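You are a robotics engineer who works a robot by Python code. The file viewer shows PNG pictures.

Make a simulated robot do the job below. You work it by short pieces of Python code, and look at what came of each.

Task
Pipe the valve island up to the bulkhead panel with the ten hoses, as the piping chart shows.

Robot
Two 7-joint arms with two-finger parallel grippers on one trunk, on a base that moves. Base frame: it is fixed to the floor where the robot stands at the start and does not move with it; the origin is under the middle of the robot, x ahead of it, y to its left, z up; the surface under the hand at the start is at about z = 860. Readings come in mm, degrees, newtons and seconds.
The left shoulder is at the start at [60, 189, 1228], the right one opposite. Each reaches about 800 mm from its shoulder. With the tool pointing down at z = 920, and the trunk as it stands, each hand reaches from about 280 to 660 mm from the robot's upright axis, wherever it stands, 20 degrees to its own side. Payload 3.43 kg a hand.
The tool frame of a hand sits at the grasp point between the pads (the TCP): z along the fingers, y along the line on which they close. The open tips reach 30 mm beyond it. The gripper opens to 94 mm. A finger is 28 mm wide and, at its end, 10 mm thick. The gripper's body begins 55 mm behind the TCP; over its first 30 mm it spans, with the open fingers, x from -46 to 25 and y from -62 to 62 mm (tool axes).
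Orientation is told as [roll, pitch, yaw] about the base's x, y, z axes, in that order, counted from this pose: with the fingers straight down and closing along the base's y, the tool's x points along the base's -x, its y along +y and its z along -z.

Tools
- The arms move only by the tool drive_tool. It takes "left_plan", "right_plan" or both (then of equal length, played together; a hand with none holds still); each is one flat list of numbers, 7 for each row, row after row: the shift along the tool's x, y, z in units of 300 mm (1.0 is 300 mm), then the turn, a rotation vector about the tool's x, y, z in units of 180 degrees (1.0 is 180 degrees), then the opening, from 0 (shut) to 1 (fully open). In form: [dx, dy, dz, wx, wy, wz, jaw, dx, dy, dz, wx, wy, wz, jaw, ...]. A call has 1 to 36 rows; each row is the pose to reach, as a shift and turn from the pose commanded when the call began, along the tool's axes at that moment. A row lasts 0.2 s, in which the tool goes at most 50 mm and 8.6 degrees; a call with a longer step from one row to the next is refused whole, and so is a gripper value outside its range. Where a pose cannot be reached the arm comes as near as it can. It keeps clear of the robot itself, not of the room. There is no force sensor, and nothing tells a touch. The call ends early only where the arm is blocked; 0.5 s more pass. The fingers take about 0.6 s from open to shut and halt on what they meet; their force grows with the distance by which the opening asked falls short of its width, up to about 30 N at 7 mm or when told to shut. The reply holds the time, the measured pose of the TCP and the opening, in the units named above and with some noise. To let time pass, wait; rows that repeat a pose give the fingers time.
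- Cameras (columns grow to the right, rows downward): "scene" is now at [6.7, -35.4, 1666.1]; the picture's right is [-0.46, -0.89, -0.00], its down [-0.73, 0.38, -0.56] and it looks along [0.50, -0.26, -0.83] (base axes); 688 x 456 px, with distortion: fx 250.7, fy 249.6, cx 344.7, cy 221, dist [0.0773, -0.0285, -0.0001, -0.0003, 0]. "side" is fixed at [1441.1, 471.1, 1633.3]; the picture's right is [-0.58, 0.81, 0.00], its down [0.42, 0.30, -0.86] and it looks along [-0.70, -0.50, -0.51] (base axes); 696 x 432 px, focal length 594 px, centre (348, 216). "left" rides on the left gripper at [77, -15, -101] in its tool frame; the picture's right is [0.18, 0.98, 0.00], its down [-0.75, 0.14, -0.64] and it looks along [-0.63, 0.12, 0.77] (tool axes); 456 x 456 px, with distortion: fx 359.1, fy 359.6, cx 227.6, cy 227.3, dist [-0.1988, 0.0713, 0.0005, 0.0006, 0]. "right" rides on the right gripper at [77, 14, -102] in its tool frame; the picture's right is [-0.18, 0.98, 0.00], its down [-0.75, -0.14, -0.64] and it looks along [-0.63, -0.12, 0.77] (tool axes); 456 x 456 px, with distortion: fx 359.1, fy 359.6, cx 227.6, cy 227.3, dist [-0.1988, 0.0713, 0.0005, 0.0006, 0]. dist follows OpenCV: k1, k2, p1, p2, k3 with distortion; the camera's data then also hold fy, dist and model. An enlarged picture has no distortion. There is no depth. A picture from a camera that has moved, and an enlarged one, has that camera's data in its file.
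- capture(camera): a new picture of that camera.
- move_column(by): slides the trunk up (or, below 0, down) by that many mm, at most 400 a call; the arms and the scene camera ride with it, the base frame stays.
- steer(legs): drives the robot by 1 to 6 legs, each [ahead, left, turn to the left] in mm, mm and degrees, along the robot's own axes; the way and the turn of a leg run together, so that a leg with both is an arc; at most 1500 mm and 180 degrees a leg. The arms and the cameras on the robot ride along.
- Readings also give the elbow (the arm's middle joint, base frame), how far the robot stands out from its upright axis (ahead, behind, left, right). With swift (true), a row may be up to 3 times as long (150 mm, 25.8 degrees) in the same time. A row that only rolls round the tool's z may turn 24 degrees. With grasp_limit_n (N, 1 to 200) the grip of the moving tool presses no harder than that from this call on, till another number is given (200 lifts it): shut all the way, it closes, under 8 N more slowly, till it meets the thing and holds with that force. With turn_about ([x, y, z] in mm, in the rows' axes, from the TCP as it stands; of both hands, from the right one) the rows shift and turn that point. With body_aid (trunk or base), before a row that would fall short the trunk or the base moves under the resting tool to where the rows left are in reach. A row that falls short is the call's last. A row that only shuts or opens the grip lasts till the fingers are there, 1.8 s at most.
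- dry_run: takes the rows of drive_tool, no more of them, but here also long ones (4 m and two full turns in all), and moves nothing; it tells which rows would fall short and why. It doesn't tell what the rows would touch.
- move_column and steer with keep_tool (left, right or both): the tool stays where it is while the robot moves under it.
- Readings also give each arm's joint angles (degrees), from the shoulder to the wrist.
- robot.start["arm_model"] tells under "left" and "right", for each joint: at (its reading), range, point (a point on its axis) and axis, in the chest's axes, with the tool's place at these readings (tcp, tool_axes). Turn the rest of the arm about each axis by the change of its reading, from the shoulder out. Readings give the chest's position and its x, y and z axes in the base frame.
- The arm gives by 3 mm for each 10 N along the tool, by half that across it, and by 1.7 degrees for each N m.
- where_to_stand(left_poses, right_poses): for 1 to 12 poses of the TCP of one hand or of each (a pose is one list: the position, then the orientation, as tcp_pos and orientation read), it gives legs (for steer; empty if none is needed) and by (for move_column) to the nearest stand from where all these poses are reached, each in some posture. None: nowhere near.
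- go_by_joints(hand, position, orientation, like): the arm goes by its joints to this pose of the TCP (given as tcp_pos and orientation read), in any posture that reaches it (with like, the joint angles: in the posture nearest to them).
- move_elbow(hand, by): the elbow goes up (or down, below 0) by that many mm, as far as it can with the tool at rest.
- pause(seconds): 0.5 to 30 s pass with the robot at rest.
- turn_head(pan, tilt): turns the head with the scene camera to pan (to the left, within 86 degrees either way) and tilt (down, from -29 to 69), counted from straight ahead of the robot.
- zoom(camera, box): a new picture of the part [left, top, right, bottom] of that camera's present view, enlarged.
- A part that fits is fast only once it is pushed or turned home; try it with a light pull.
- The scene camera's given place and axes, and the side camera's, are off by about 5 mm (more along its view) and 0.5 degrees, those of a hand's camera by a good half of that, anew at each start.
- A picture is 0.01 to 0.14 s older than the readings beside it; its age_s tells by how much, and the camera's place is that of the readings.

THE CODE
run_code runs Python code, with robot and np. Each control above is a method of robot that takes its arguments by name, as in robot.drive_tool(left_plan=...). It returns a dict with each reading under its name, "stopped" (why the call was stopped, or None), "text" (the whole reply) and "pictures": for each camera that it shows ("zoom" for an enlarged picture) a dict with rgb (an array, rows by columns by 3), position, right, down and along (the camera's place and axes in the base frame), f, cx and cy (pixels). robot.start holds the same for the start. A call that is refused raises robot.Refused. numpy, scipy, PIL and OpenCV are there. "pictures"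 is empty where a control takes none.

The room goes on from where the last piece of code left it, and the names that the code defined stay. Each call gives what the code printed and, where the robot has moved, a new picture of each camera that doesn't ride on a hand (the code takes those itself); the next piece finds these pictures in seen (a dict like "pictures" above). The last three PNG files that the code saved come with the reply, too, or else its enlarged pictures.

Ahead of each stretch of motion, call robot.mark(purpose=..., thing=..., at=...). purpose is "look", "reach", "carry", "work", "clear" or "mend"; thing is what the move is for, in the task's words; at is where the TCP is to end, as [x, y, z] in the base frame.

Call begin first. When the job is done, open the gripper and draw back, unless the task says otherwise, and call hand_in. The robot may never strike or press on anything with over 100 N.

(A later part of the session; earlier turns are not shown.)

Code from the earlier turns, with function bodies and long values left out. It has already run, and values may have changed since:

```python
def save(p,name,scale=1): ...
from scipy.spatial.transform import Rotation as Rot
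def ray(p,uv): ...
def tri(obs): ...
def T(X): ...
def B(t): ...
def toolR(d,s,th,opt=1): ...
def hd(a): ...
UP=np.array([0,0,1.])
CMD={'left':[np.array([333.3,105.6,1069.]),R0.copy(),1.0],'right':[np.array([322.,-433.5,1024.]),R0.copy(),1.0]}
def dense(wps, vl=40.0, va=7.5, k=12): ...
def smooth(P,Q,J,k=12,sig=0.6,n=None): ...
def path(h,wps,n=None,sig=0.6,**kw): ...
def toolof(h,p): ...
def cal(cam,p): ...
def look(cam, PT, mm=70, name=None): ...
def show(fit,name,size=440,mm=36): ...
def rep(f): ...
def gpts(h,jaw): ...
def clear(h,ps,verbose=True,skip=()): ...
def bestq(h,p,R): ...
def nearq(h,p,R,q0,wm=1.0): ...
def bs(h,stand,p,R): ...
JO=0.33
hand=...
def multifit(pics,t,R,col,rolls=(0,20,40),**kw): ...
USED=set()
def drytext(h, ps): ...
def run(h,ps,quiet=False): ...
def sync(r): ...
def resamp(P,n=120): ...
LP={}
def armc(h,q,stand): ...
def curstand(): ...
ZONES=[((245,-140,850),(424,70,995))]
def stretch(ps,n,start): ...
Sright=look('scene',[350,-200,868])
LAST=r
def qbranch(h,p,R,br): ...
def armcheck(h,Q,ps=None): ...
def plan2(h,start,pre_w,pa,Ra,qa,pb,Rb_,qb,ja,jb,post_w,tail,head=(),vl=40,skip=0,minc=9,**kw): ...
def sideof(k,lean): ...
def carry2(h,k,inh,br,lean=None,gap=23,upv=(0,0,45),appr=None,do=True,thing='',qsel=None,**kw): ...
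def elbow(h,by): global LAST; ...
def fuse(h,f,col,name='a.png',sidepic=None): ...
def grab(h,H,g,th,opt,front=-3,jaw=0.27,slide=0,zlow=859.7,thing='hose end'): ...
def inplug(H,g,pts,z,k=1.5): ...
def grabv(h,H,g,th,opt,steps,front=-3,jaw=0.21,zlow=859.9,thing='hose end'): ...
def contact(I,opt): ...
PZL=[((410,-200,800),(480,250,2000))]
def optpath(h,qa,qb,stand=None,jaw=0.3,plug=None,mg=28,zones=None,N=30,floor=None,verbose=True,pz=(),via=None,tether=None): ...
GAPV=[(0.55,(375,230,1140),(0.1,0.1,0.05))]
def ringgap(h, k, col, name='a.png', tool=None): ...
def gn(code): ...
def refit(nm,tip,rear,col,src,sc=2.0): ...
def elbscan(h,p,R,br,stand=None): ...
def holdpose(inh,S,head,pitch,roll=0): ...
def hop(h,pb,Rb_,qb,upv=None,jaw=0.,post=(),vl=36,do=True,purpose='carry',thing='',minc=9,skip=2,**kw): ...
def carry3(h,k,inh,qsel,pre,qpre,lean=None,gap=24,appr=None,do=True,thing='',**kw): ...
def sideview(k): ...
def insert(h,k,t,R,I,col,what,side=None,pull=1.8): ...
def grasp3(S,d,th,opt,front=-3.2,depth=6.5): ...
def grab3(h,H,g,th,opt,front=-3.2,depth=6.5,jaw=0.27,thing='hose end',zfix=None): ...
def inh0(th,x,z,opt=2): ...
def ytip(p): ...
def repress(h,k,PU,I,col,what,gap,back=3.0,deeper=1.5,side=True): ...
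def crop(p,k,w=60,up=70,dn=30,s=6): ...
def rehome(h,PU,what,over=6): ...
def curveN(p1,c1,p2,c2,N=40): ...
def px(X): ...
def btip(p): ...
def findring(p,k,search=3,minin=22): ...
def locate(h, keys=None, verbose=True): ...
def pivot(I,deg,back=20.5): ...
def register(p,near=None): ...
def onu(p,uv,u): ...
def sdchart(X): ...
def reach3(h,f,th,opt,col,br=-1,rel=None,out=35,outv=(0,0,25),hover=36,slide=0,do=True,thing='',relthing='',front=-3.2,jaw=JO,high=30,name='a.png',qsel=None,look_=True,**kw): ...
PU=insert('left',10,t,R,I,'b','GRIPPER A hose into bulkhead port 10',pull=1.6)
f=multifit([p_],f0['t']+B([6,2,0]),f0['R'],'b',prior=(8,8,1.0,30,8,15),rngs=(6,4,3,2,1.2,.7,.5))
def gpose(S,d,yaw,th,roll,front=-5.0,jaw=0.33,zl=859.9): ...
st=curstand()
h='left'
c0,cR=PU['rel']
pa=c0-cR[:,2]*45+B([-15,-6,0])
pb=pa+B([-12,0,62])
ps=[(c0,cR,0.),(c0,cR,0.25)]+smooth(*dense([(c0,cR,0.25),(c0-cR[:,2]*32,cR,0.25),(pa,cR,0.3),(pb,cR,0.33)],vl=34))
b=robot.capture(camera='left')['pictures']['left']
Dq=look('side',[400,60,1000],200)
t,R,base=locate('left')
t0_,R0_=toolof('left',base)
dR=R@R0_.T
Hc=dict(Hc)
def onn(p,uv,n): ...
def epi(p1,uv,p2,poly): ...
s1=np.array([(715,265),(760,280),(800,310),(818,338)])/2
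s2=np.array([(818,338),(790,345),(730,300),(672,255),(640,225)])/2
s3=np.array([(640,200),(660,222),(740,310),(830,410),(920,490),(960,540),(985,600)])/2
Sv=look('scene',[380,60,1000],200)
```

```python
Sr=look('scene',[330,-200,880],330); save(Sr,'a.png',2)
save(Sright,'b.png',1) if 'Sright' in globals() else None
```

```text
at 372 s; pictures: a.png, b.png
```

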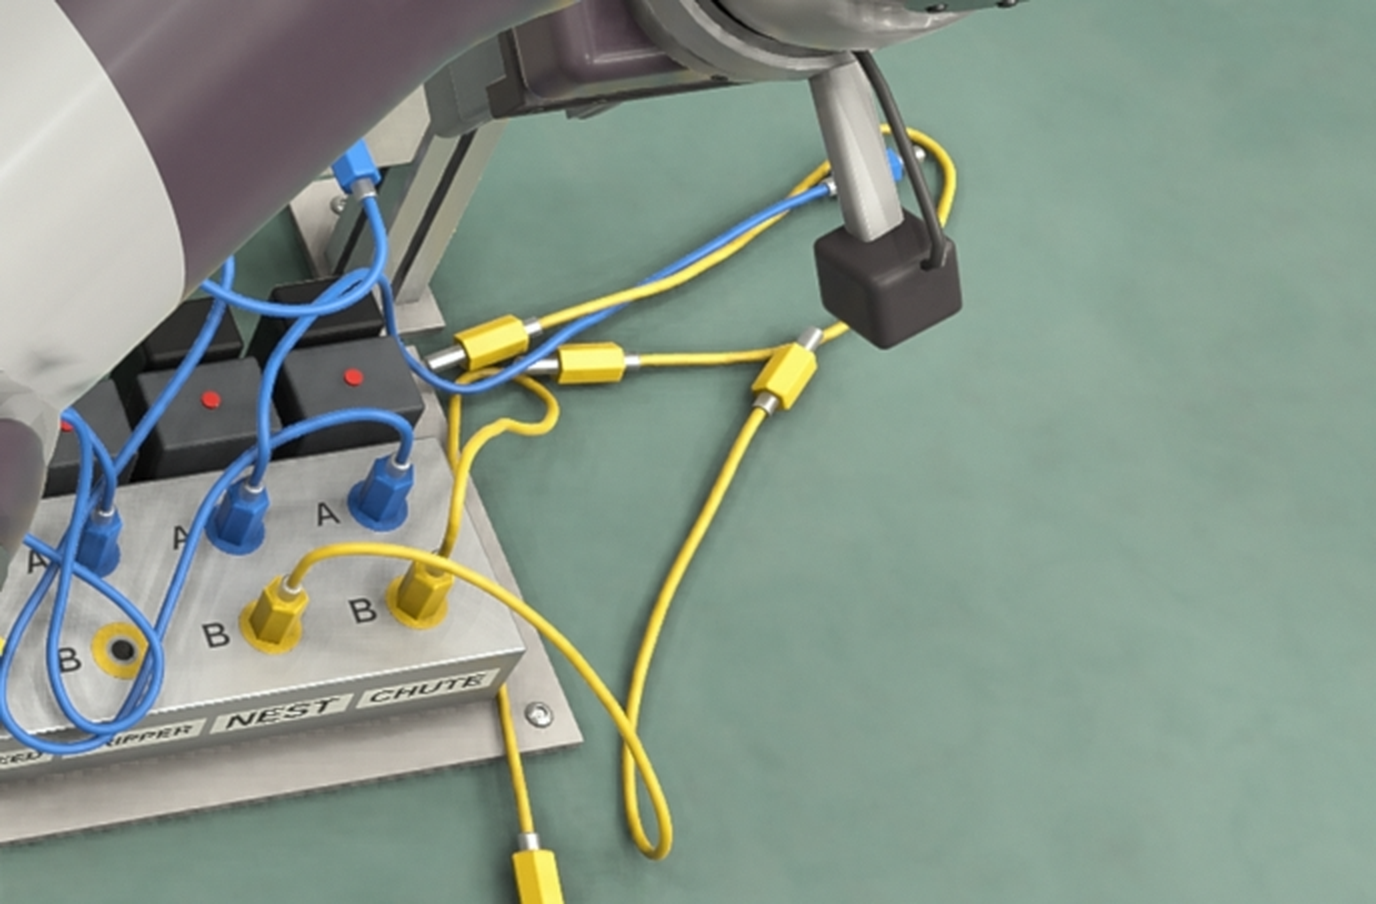

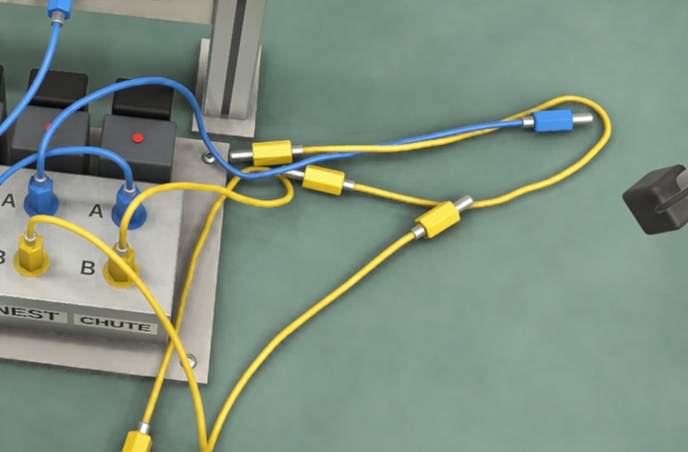

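```python
h='left'; cR=CMD[h][1]; Fc=np.array([-13.7,0,30.])
def atF(P,t=None,R=None):
    # commanded TCP that puts the fingertips' front corner at T-point P
    return B(P)-cR@Fc if t is None else CMD[h][0]+(B(P)-(t+R@Fc))
w=[(atF([395,10,1100]),cR,0.12),(atF([414,62,1092]),cR,0.03),(atF([419,70,1078]),cR,0.03,0.6)]
ps=path(h,w,vl=34); print(len(ps),drytext(h,ps)); clear(h,ps)
robot.mark(purpose='mend',thing='slack of the GRIPPER A hose that covers bulkhead ports 2 and 3',at=ps[-1][0].tolist()); r=run(h,ps)
t,R,base=locate(h); print(T(t+R@Fc)); save(base,'a.png',2)
```

```text
8 every row is in reach
clearance<25: {('panel', 'tip'): (5.4, 7), ('panel', 'body'): (20.0, 7)}
left T [ 394.56   70.35 1098.9 ] err(T) [ 0.59  0.18 -0.58] rot [ 0.19 -0.08 -0.05] w 3.8 q [-6.4, 39.8, 1.9, 112.5, 116.0, -21.4, -69.2] t 374.4
ports [(2, 0.5), (7, 1.0), (3, 0.8), (4, 1.0)] rings [(1, 71, 0.05), (6, 88, 0.07), (8, 87, 0.06), (9, 86, 0.06)] corr T [0.21 0.54 0.35] [-0.03  0.19 -0.11]
[ 419.25   70.64 1077.45]
at 374 s; pictures: scene, side, a.png
```

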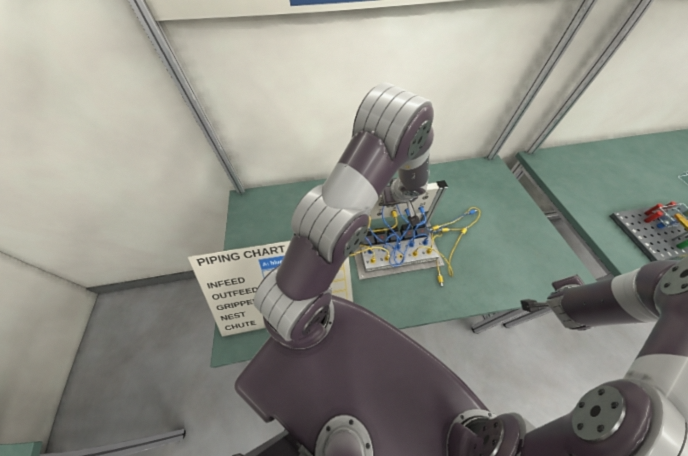

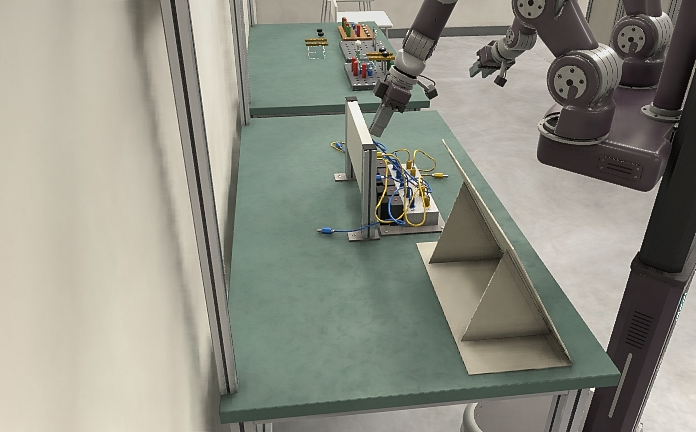

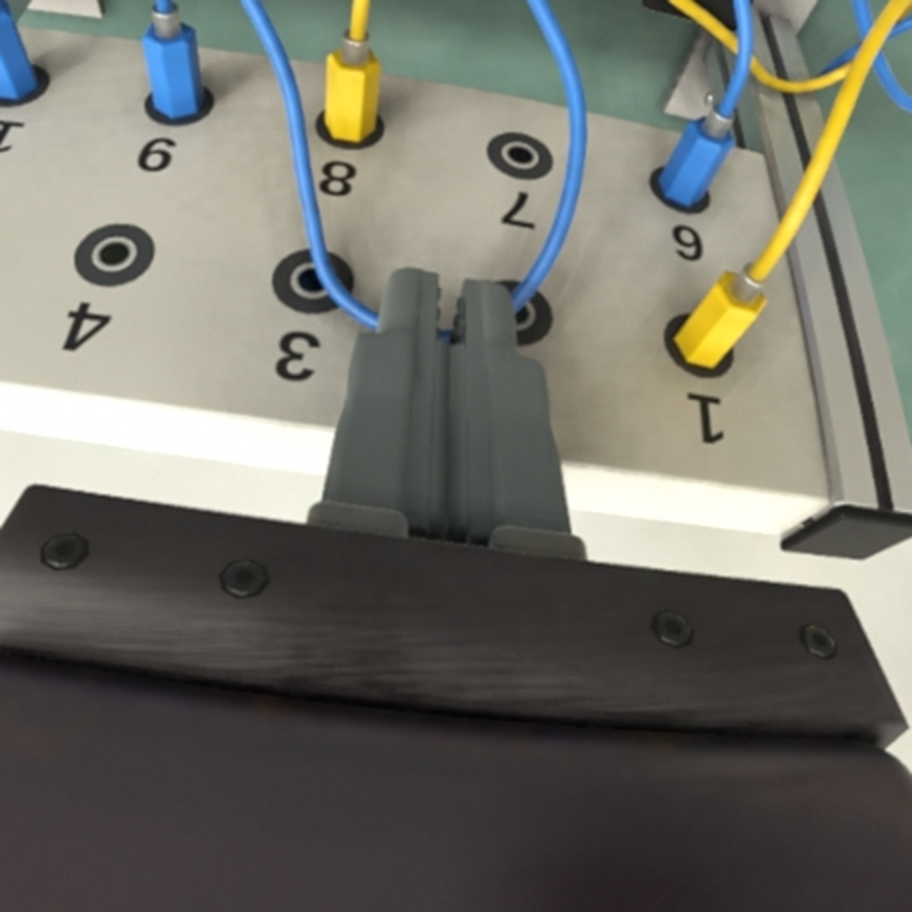

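```python
w=[(atF([424.3,70,1068],t,R),cR,0.03,0.6),(atF([424.5,76,1040],t,R),cR,0.03),(atF([424.5,82,1008],t,R),cR,0.03,0.8)]
ps=path(h,w,vl=20,sig=0.35); print(len(ps),drytext(h,ps)); clear(h,ps)
robot.mark(purpose='mend',thing='slack of the GRIPPER A hose, pushed down clear of the upper ports',at=ps[-1][0].tolist()); r=run(h,ps)
t,R,base=locate(h); print(T(t+R@Fc)); save(base,'a.png',2)
Dq=look('side',[400,60,1000],200); save(Dq,'b.png',2)
```

```text
6 every row is in reach
clearance<25: {('panel', 'tip'): (0.2, 5), ('panel', 'body'): (7.2, 5)}
left T [ 399.62   73.02 1078.8 ] err(T) [ 0.4  -8.51 48.78] rot [ 0.28 -0.08 -0.01] w 3.8 q [-5.6, 41.7, 4.2, 110.6, 109.8, -20.2, -63.4] t 375.6
STOPPED clock: 375.6
left_tcp_pos: [325.1, -243.6, 1078.8]
left_orientation: [0.2, -24.9, -47.6]
left_width: 3.8
left_joint angles: [-5.6, 41.7, 4.2, 110.6, 109.8, -20.2, -63.4]
left_elbow: [286.2, -39.7, 1500.5]
right_tcp_pos: [-196.4, -217.6, 1105.4]
right_orientation: [12.9, -49.0, -138.9]
right_width: 29.8
right_joint angles: [8.0, 19.8, 41.0, 106.5, 27.2, -38.8, 3.4]
right_elbow: [-93.9, 10.8, 1491.3]
left joints allow a turn about the tool's z of: [110.0, -270.0]
trunk travel left (down, up): [-869.0, 121.0]
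robot x, y, heading: [133.0, 269.1, -92.1]
stands out: [539.0, 254.0, 263.0, 348.0]
chest position: [132.8, 266.2, 1296.9]
chest axes: [[-0.0387, -0.9992, -0.0016], [0.9993, -0.0387, 0.0004], [-0.0005, -0.0016, 1.0]]
head pan, tilt: [35.0, 56.0]
stopped in row 4 (left hand): the arm was blocked; the commanded pose is now the measured one
ports [(7, 1.0), (3, 1.0), (4, 1.0)] rings [(1, 68, 0.04), (6, 87, 0.05), (8, 62, 0.07), (9, 86, 0.06)] corr T [-0.31 -0.13  0.64] [-0.04  0.17 -0.09]
[ 423.8    73.19 1058.22]
at 376 s; pictures: scene, side, a.png, b.png
```

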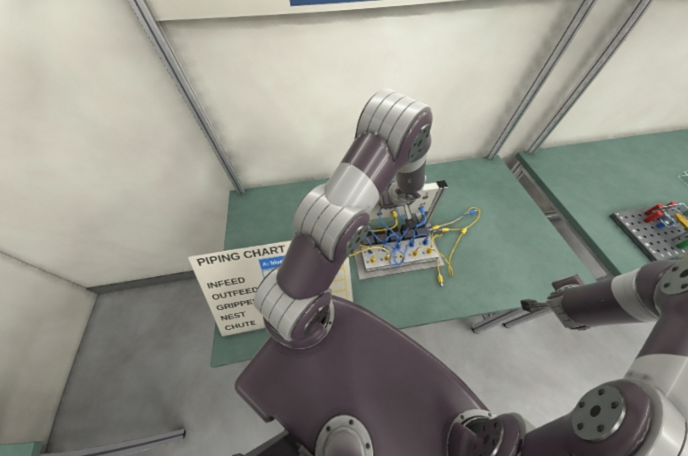

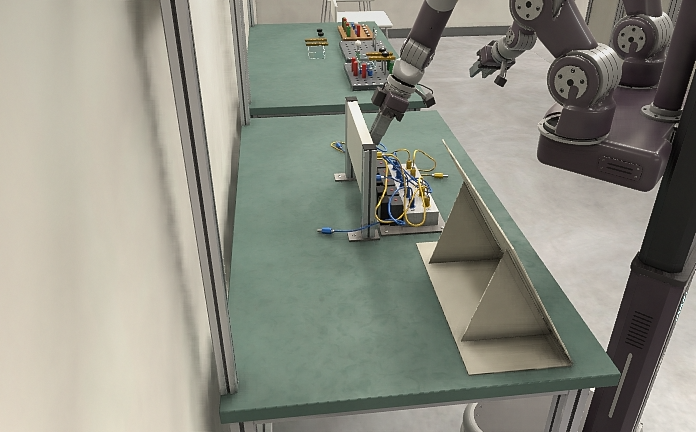

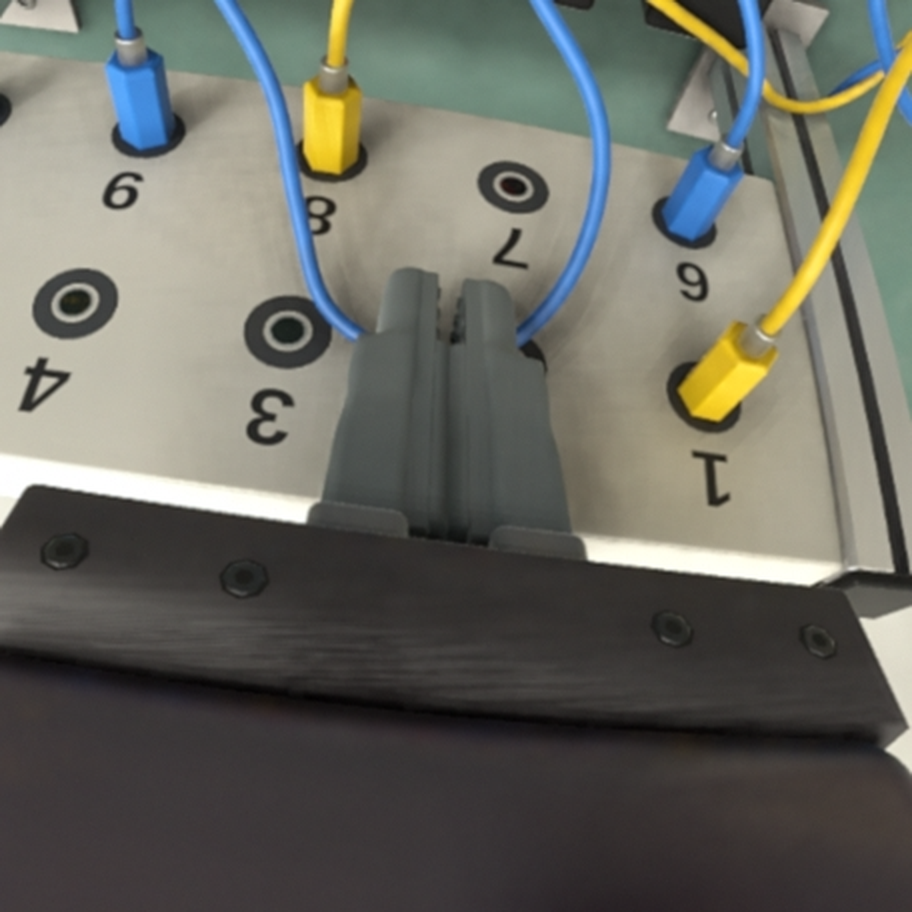

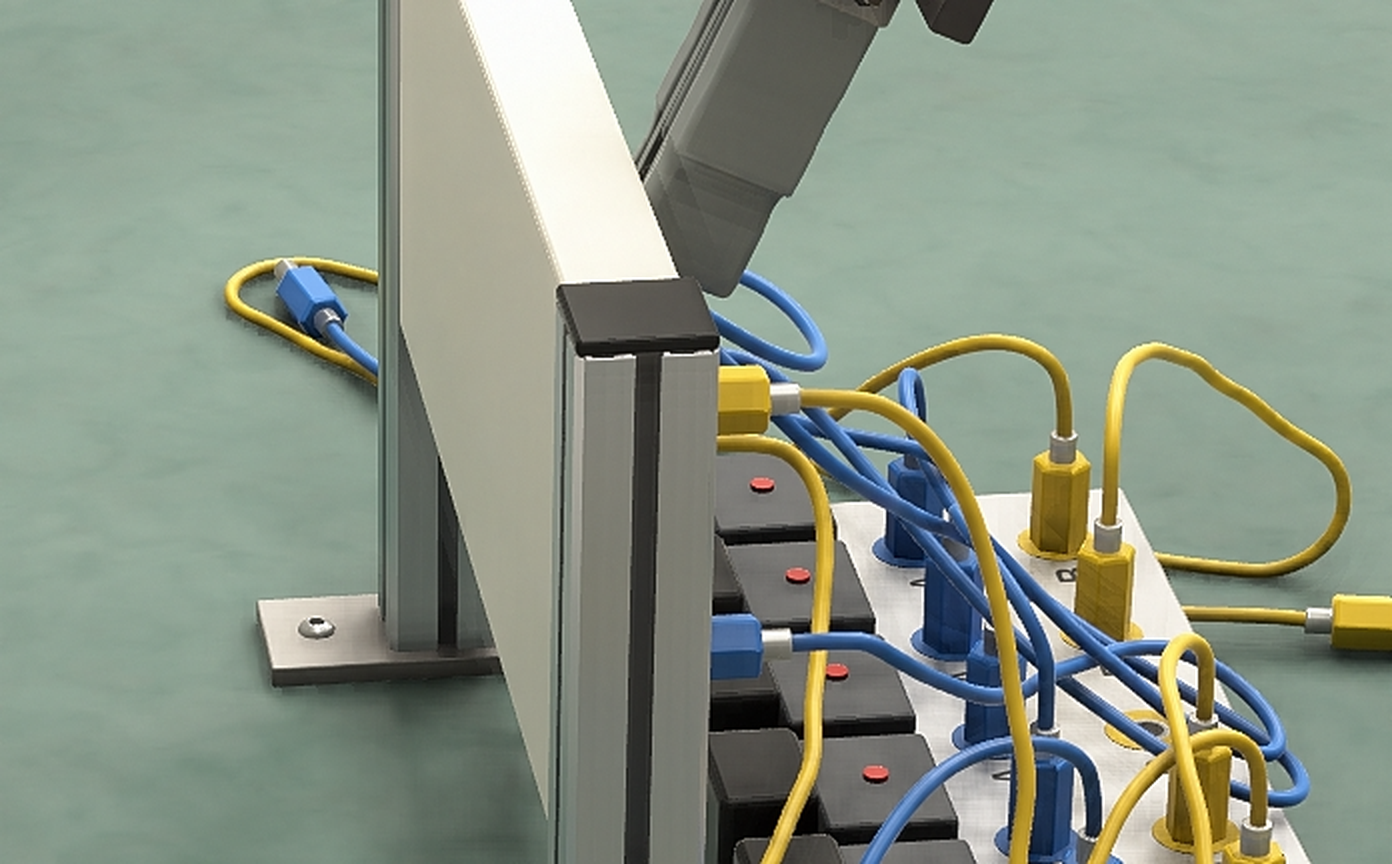

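```python
sync(LAST); cR=CMD[h][1]
t,R,base=locate(h,verbose=False); Hc=cal('left',base)
for uv in ((320,300),(360,335),(520,340),(560,300),(595,220),(600,130)): print(uv,[onn(Hc,np.array(uv)/2,n_).round().tolist() for n_ in (422,412,400)])
w=[(atF([415,73,1064],t,R),cR,0.25,0.6),(atF([414,74,1062],t,R),cR,0.46,0.5),(atF([414,75,1040],t,R),cR,0.46),(atF([414,76,1016],t,R),cR,0.46,0.6)]
ps=path(h,w,vl=16,sig=0.3); print(len(ps),drytext(h,ps)); clear(h,ps); print([T(p[0]+p[1]@Fc).round().tolist()+[round(p[2],2)] for p in ps])
```

```text
(320, 300) [[422.0, 45.0, 1041.0], [412.0, 47.0, 1048.0], [400.0, 48.0, 1057.0]]
(360, 335) [[422.0, 56.0, 1049.0], [412.0, 57.0, 1056.0], [400.0, 57.0, 1064.0]]
(520, 340) [[422.0, 94.0, 1043.0], [412.0, 92.0, 1051.0], [400.0, 89.0, 1059.0]]
(560, 300) [[422.0, 104.0, 1029.0], [412.0, 101.0, 1037.0], [400.0, 97.0, 1047.0]]
(595, 220) [[422.0, 114.0, 999.0], [412.0, 110.0, 1009.0], [400.0, 106.0, 1022.0]]
(600, 130) [[422.0, 117.0, 959.0], [412.0, 113.0, 973.0], [400.0, 108.0, 989.0]]
7 every row is in reach
clearance<25: {('panel', 'tip'): (3.7, 0), ('panel', 'body'): (16.0, 0)}
[[421.0, 73.0, 1060.0, 0.12], [415.0, 74.0, 1061.0, 0.37], [414.0, 75.0, 1049.0, 0.46], [414.0, 75.0, 1035.0, 0.46], [414.0, 76.0, 1027.0, 0.46], [414.0, 76.0, 1018.0, 0.46], [414.0, 76.0, 1015.0, 0.46]]
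at 376 s; pictures: scene, side, 1377_zoom.png, 1378_zoom.png, 1379_zoom.png
```

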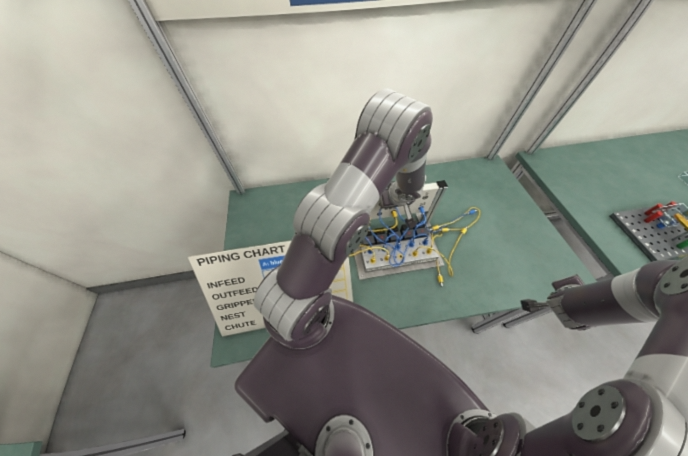

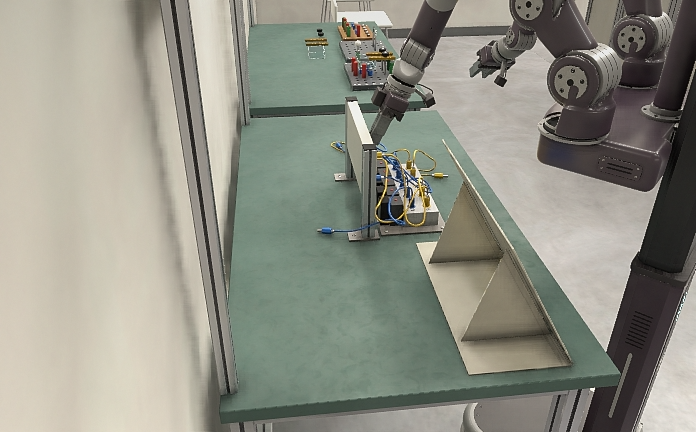

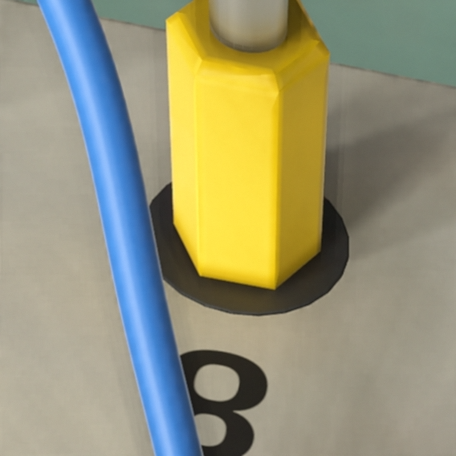

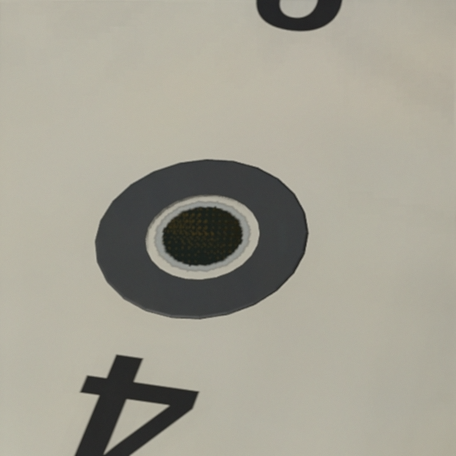

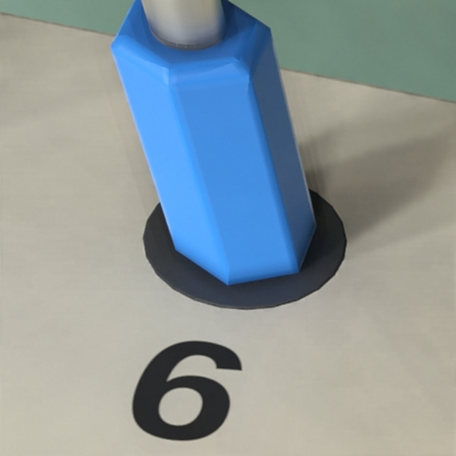

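```python
w=[(atF([416,73,1064],t,R),cR,0.28,0.5),(atF([414,73,1062],t,R),cR,0.54,0.4),(atF([414,73,1040],t,R),cR,0.54),(atF([414,73,1014],t,R),cR,0.54,0.6)]
ps=path(h,w,vl=14,sig=0.3); print([T(p[0]+p[1]@Fc).round().tolist()+[round(p[2],2)] for p in ps])
robot.mark(purpose='mend',thing='slack of the GRIPPER A hose, pressed down clear of the upper ports',at=ps[-1][0].tolist()); r=run(h,ps)
t,R,base=locate(h); print(T(t+R@Fc)); save(base,'a.png',2)
```

```text
[[421.0, 73.0, 1060.0, 0.12], [417.0, 73.0, 1062.0, 0.32], [414.0, 73.0, 1054.0, 0.54], [414.0, 73.0, 1042.0, 0.54], [414.0, 73.0, 1032.0, 0.54], [414.0, 73.0, 1024.0, 0.54], [414.0, 73.0, 1016.0, 0.54], [414.0, 73.0, 1013.0, 0.54]]
left T [ 388.81   72.68 1036.5 ] err(T) [-0.53 -0.59  1.59] rot [0.11 0.13 0.03] w 50.9 q [-6.9, 44.3, 11.9, 106.1, 95.4, -19.4, -46.8] t 377.4
ports [(2, 0.5), (7, 1.0), (4, 0.5)] rings [(6, 83, 0.05), (3, 16, 0.12), (8, 24, 0.05), (9, 84, 0.05)] corr T [-0.07 -0.16 -0.45] [-0.05 -0.   -0.17]
[ 413.34   72.85 1014.23]
at 377 s; pictures: scene, side, a.png
```

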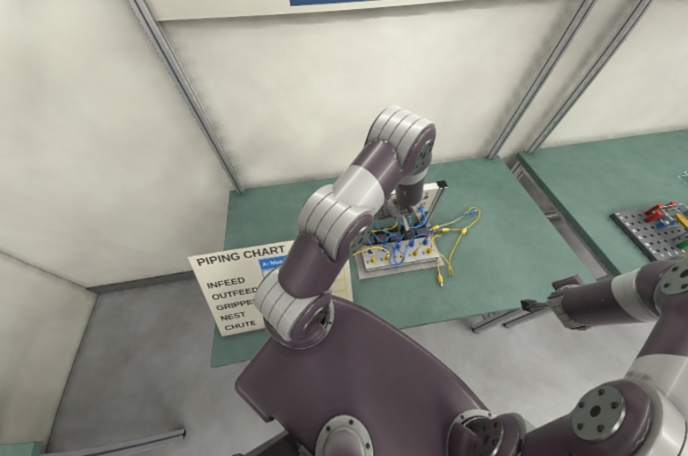

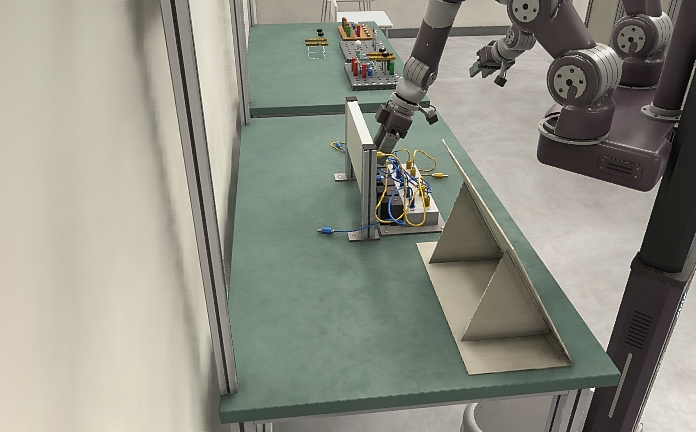

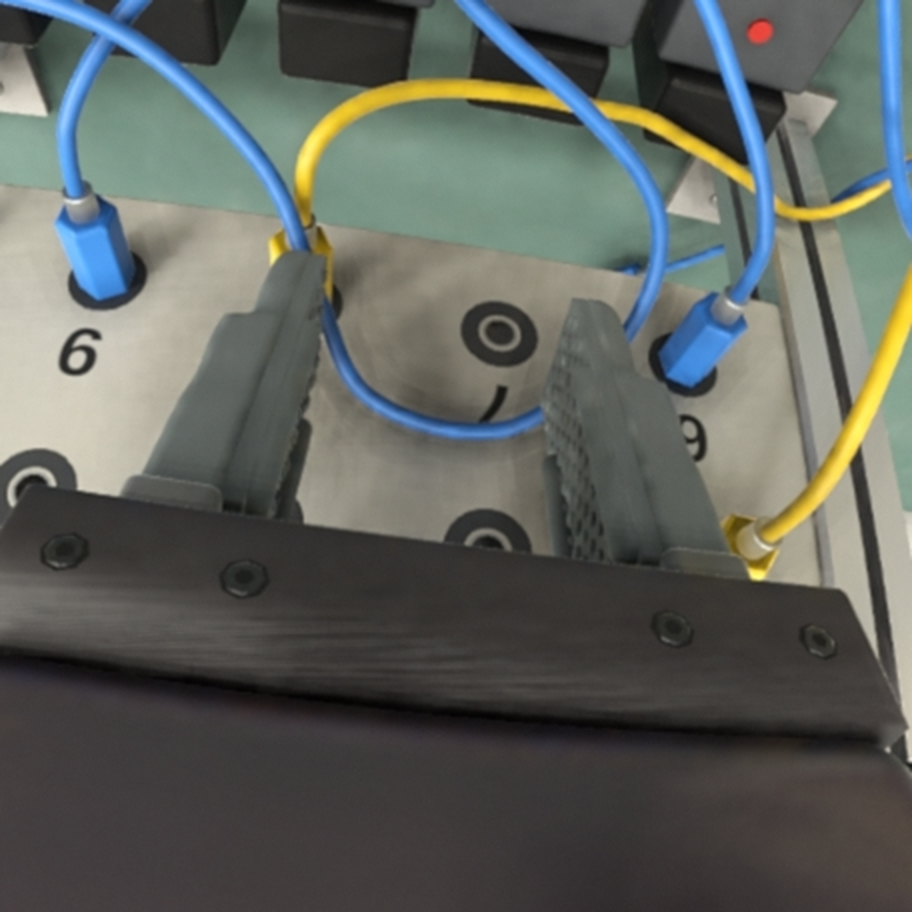

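```python
c0=CMD[h][0]; w=[(c0+B([-4,0,22]),cR,0.54,0.7),(c0+B([-18,4,75]),cR,0.45)]
ps=path(h,w,vl=30); robot.mark(purpose='clear',thing='slack of the GRIPPER A hose',at=ps[-1][0].tolist()); r=run(h,ps)
t,R,base=locate(h); save(base,'a.png',2)
```

```text
left T [ 370.81   77.08 1110.2 ] err(T) [-0.53 -0.18  0.29] rot [0.11 0.13 0.03] w 42.8 q [-8.6, 35.7, 2.8, 116.7, 114.8, -21.9, -65.7] t 379.2
ports [(2, 1.0), (7, 1.0), (4, 1.0)] rings [(1, 73, 0.06), (6, 88, 0.06), (3, 44, 0.17), (8, 65, 0.06), (9, 86, 0.05), (10, 86, 0.06)] corr T [ 0.5  -0.24 -0.3 ] [-0.07  0.18 -0.15]
at 379 s; pictures: scene, side, a.png
```

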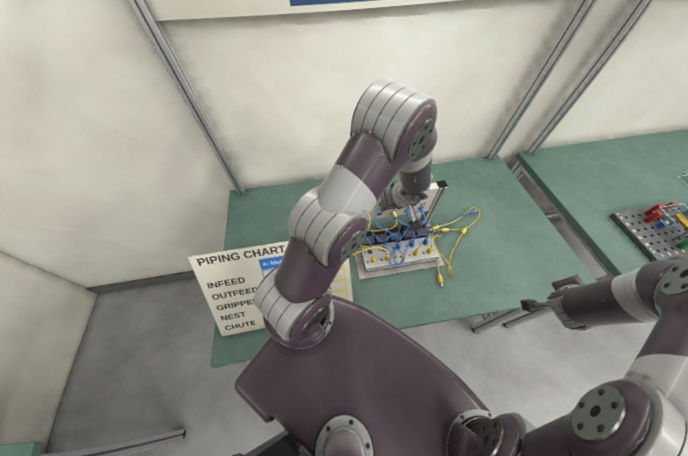

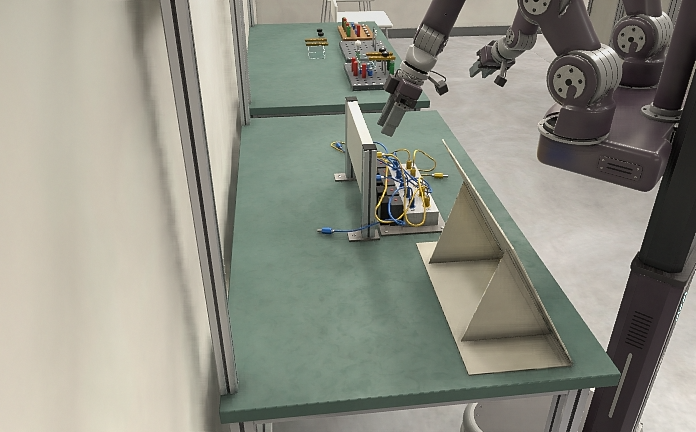

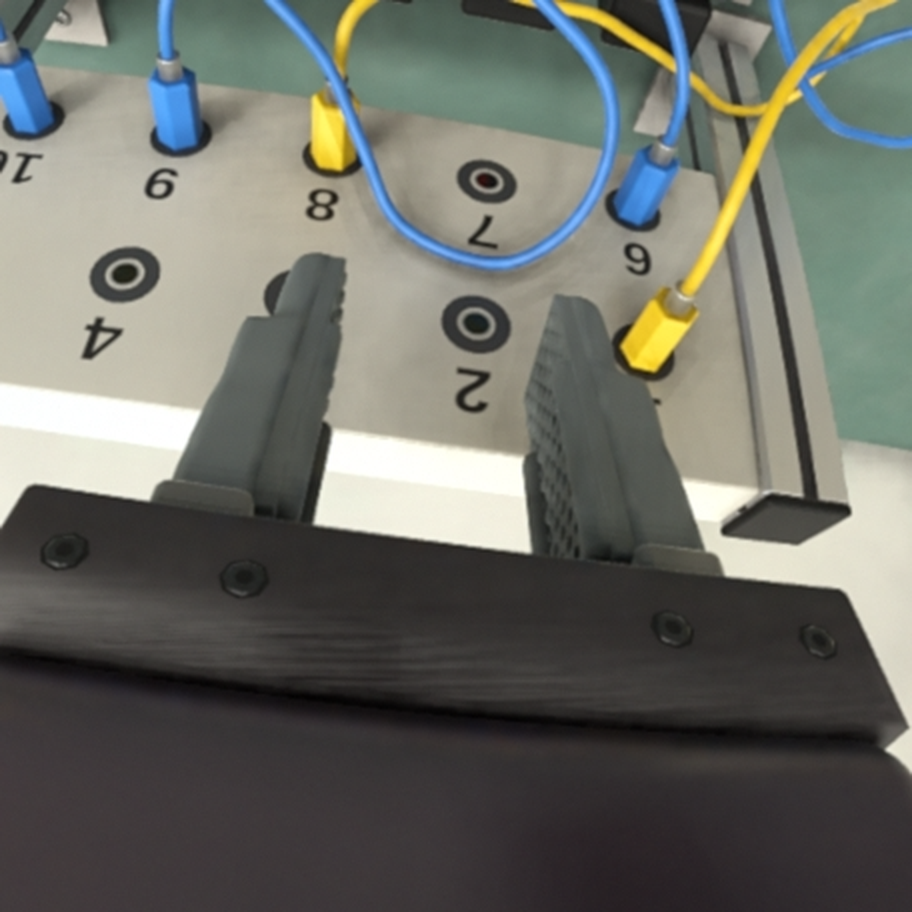

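```python
print(ZONES, PZL, GAPV, JO, USED)
print({k:(T(v['t']).round(1)) for k,v in LP.items()})
```

```text
[((245, -140, 850), (424, 70, 995)), ((265, 70, 850), (424, 200, 990)), ((340, 128, 850), (424, 180, 1058))] [((410, -200, 800), (480, 250, 2000))] [(0.55, (375, 230, 1140), (0.1, 0.1, 0.05))] 0.33 {1, 'A4', 'A2', 'B0', 'B3', 'B4', 'A0', 9, 8, 6, 10, 'A1', 'B1', 'A3'}
{'Be1': array([571.9, 176.2, 865.9]), 'Be2': array([537. , 161.9, 866.3]), 'Bd1': array([413.6, 366.7, 865.4]), 'Bd2': array([549. , 328.9, 866.1]), 'Ye1': array([442.2, 364.2, 865.8]), 'Ye2': array([384. , 293.8, 866. ]), 'Yd1': array([609.3, 498.6, 865.3]), 'Yd2': array([607.7, 457. , 865.1]), 'Bc1': array([438.3, 641.2, 866. ]), 'Bc2': array([499.2, 466.1, 867.5]), 'A0free': array([543.6, 165.1, 865.7])}
at 379 s; pictures: none, as the robot has not moved
```

```python
p1=look('scene',[380,100,950],mm=500,name='a.png')
p2=look('side',[500,170,900],mm=260,name='b.png')
p3=look('side',[380,0,950],mm=600,name='c.png')
```

```text
at 379 s; pictures: a.png, b.png, c.png
```

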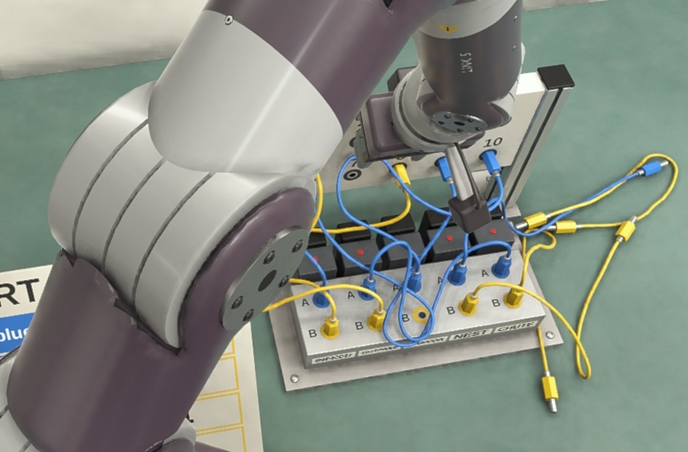

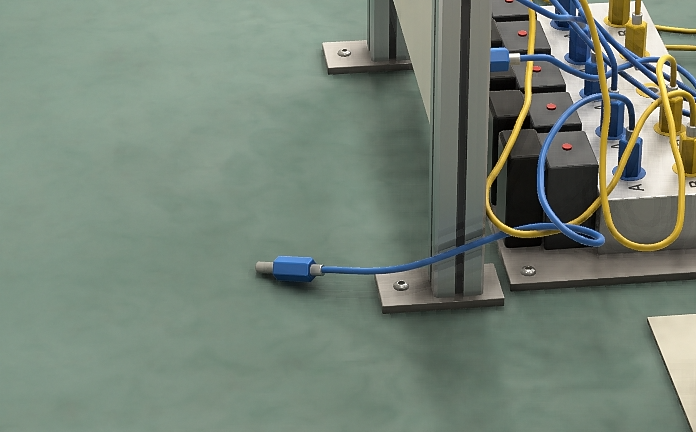

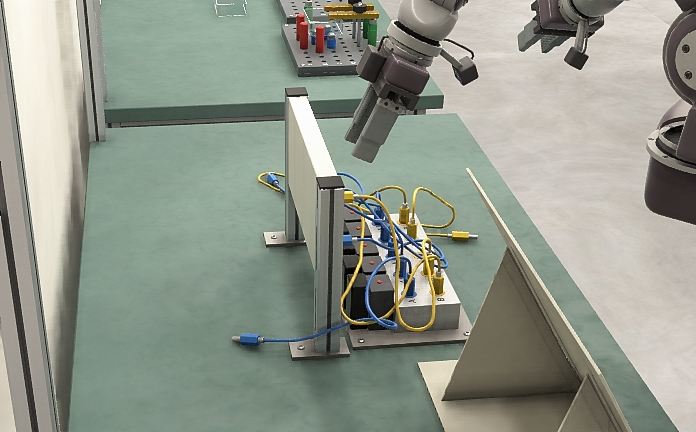

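```python
f=LP['A0free']
p_=look('side',T(f['t']))
f2=multifit([p_],f['t'],f['R'],'b',prior=(5,5,0.7,30,3,15),rngs=(4,3,2,1.2,.7,.5)); rep(f2); show(f2,'a.png',600,48)
S,d=f2['t'],f2['R'][:,0]
for yaw,th,roll in [(-22,0,4),(-15,0,4),(-10,0,4),(-22,5,4),(-22,-5,4),(-30,0,4),(0,0,0),(-22,0,0)]:
    gp,gR,dep=gpose(S,d,yaw,th,roll)
    b=bestq(h:='left',gp,gR)
    q=np.array(b[0][1]);
    print(yaw,th,roll,T(gp).round(1),'depth %.1f'%dep,b[0],'armc',armc('left',q,curstand()),clear('left',[(gp,gR,0.33)],False))
```

```text
shoulder T [543.55 165.09 865.63] head -33.5 pitch -13.1 roll -1.2 sd [0.79 1.09 0.67 4.54 0.48 0.73] sh [[-0.0, -0.0]] [170] rms 0.43
-22 0 4 [531.5 178.1 891.6] depth 4.6 (14, [24, 79, 12, 51, 5, 40, -38]) armc 15 {('table', 'tip'): (-0.1, 0), ('panel', 'body'): (14.5, 0), ('panel', 'cam'): (14.5, 0)}
-15 0 4 [530.7 177.7 891.6] depth 4.6 (15, [24, 78, 16, 49, 6, 40, -32]) armc 6 {('table', 'tip'): (-0.1, 0), ('panel', 'body'): (15.7, 0), ('panel', 'cam'): (3.8, 0)}
-10 0 4 [530.2 177.4 891.6] depth 4.6 (15, [24, 81, 7, 57, 6, 38, -27]) armc 8 {('table', 'tip'): (-0.1, 0), ('panel', 'body'): (17.1, 0), ('panel', 'cam'): (-3.8, 0)}
-22 5 4 [530.1 180.2 892.7] depth 3.4 (22, [25, 74, 17, 55, 11, 33, -45]) armc 9 {('table', 'tip'): (-0.1, 0), ('panel', 'body'): (10.3, 0), ('panel', 'cam'): (19.8, 0)}
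-22 -5 4 [533.  175.9 892.7] depth 3.4 (6, [22, 87, 2, 49, 1, 48, -34]) armc 15 {('table', 'tip'): (-0.1, 0), ('panel', 'body'): (19.0, 0), ('panel', 'cam'): (12.4, 0)}
-30 0 4 [532.4 178.3 891.6] depth 4.6 (14, [24, 81, 8, 53, 5, 41, -46]) armc 17 {('table', 'tip'): (-0.1, 0), ('panel', 'body'): (14.3, 0)}
0 0 0 [528.2 175.2 889.9] depth 6.4 (18, [22, 76, 17, 51, 0, 36, -10]) armc 2 {('table', 'tip'): (-0.1, 0), ('panel', 'body'): (18.1, 0), ('panel', 'cam'): (-26.7, 0), ('panel', 'wrist'): (23.2, 0)}
-22 0 0 [530.  177.1 889.9] depth 6.4 (18, [22, 76, 16, 52, 0, 36, -33]) armc 4 {('table', 'tip'): (-0.1, 0), ('panel', 'body'): (9.8, 0), ('panel', 'cam'): (5.8, 0)}
at 379 s; pictures: a.png
```

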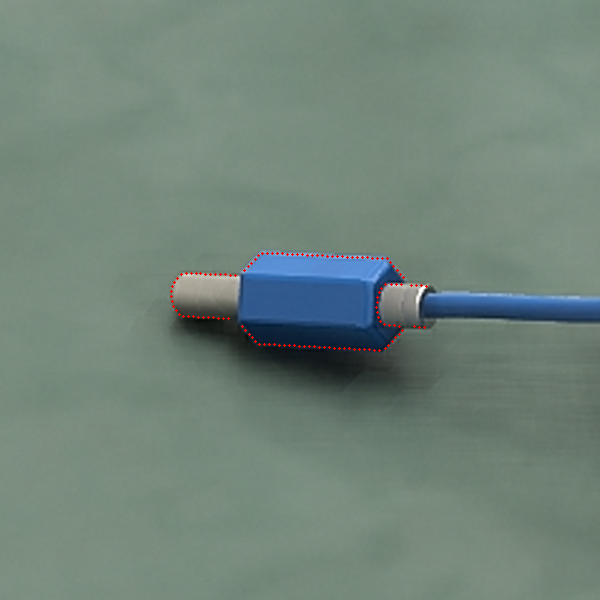

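```python
h='left'
LP['A0free']=f2
gp,gR,dep=gpose(S,d,-22,0,4,jaw=0.36)
pre=gp+UP*34
pb=gp+UP*110+B([8,6,0])
for zz in (0,34,70,110,160,220):
    pz_=gp+UP*zz
    q,m=nearq(h,pz_,gR,[24,79,12,51,5,40,-38]); print(zz,np.round(q),m,armc(h,q,curstand()),clear(h,[(pz_,gR,0.36)],False))
p0,Rc,j0=CMD[h]
qa=np.array(LAST['left_joint angles'])
qb=nearq(h,pb,gR,[24,75,12,55,5,40,-38])[0]
ps,ok,Q=plan2(h,tuple(CMD[h]),[],p0,Rc,qa,pb,gR,qb,j0,0.36,[(pre,gR,0.36,0.7)],[(gp,gR,0.36)],vl=34,skip=0,minc=9)
print(ok,[armc(h,q,curstand()) for q in Q[::3]])
print(np.round(Q[::3]))
```

```text
0 [ 24.  79.  12.  51.   5.  40. -38.] 14.633937822658439 13 {('table', 'tip'): (-0.1, 0), ('panel', 'body'): (14.5, 0), ('panel', 'cam'): (14.5, 0)}
34 [ 24.  74.  11.  57.   5.  40. -38.] 14.633937822658439 36 {('panel', 'body'): (14.5, 0), ('panel', 'cam'): (14.5, 0)}
70 [ 24.  66.  15.  59.   5.  42. -38.] 12.641570057643435 60 {('panel', 'body'): (14.5, 0), ('panel', 'cam'): (14.5, 0)}
110 [ 24.  61.  13.  64.   5.  44. -38.] 10.648640244642756 89 {('panel', 'body'): (14.5, 0), ('panel', 'cam'): (18.2, 0)}
160 [ 24.  54.  13.  67.   4.  48. -37.] 6.661382973956037 131 {('panel', 'body'): (20.8, 0)}
220 [ 24.  49.   9.  70.   4.  54. -37.] 0.6778119012363106 174 {}
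  cost 148 {'panel': (23, 30)} limits 11.0
 qa [ -9.  36.   3. 117. 115. -22. -66.] qb [ 25.  66.   3.  68.   5.  44. -39.] 16 {('panel', 'body'): (14.5, 15), ('panel', 'cam'): (14.5, 15)} 
  every row is in reach
[[372.0, 80.0, 1118.0], [433.0, 110.0, 1158.0], [519.0, 143.0, 1124.0], [550.0, 170.0, 1041.0], [536.0, 181.0, 967.0], [531.0, 178.0, 926.0]]
True [179, 181, 180, 175, 164, 150, 135, 145, 134, 115, 94]
[[ -9.  36.   3. 117. 115. -22. -66.]
 [ -7.  31.   3. 121. 110. -19. -67.]
 [ -3.  27.   3. 123. 101. -14. -66.]
 [  3.  26.   3. 123.  88.  -8. -63.]
 [ 11.  29.   3. 118.  71.  -0. -58.]
 [ 18.  34.   2. 111.  53.   8. -51.]
 [ 22.  41.   2. 101.  37.  17. -44.]
 [ 25.  49.   1.  91.  25.  26. -39.]
 [ 25.  56.   1.  82.  16.  33. -37.]
 [ 25.  61.   2.  75.  10.  39. -37.]
 [ 25.  66.   3.  68.   5.  44. -39.]]
at 379 s; pictures: scene, side
```

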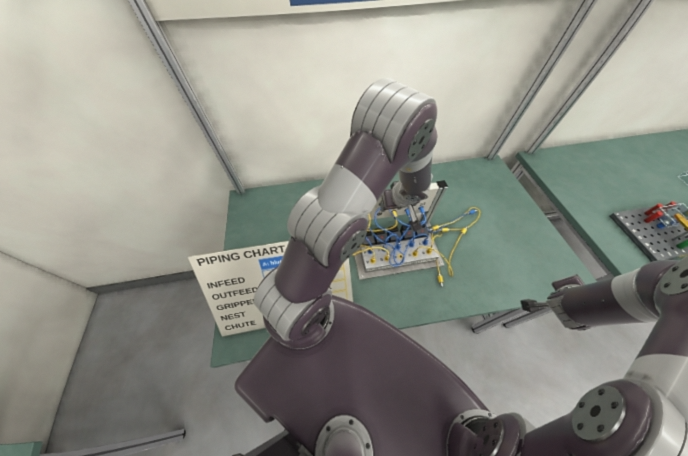

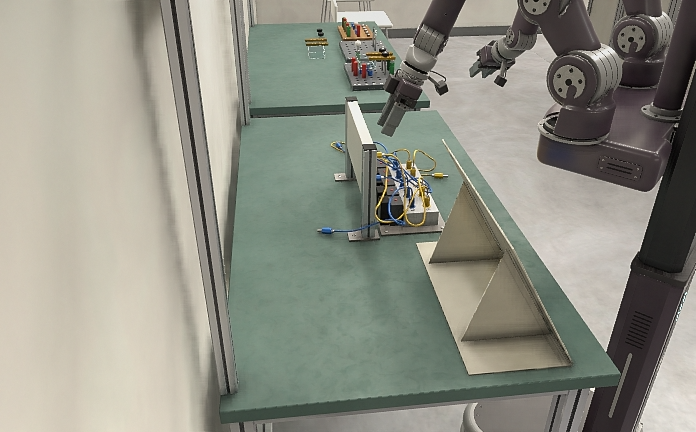

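```python
pre=gp+UP*55
pb=gp+UP*120+B([8,6,0])
qb=nearq(h,pb,gR,[24,62,12,60,5,44,-38])[0]
ps,ok,Q=plan2(h,tuple(CMD[h]),[],p0,Rc,qa,pb,gR,qb,j0,0.36,[(pre,gR,0.36,0.7)],[(gp,gR,0.36)],vl=34,skip=0,minc=9)
if ok:
    robot.mark(purpose='reach',thing='free end of the INFEED A hose',at=gp.tolist())
    r=run(h,ps); print('armc',armc(h,r['left_joint angles'],curstand()))
    H=hand(h,look(h,T(f2['t']-8*f2['R'][:,0]),90))
    D=look('side',T(f2['t'])); D=dict(D); D['hand']=H['hand']
    g=multifit([H,D],f2['t'],f2['R'],'b',prior=(8,8,1.5,10,5,10),shift=[0.0,0.8],rngs=(5,3,2,1.2,.7,.5)); rep(g); show(g,'a.png',500,48)
    p3=look('side',[480,170,1030],mm=450,name='c.png')
```

```text
cost 146 {'panel': (23, 30)} limits 9.0
 qa [ -9.  36.   3. 117. 115. -22. -66.] qb [ 25.  60.  13.  62.   5.  46. -38.] 16 {('panel', 'body'): (14.5, 15), ('panel', 'cam'): (14.5, 15)} 
  every row is in reach
[[371.0, 80.0, 1117.0], [425.0, 109.0, 1158.0], [509.0, 140.0, 1133.0], [549.0, 167.0, 1056.0], [536.0, 181.0, 984.0], [531.0, 178.0, 947.0]]
left T [530.76 177.55 946.7 ] err(T) [-0.72 -0.52 -0.  ] rot [0.05 0.28 0.44] w 34.1 q [23.7, 79.5, -9.7, 73.2, 5.4, 39.4, -38.0] t 383.5
armc 51
shoulder T [544.81 163.24 864.77] head -31.5 pitch -12.3 roll 53.1 sd [0.4  0.39 0.35 2.24 0.19 0.31] sh [[-0.0, -0.0], [-1.0, -0.2]] [177, 170] rms 0.58
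at 384 s; pictures: scene, side, a.png, c.png
```

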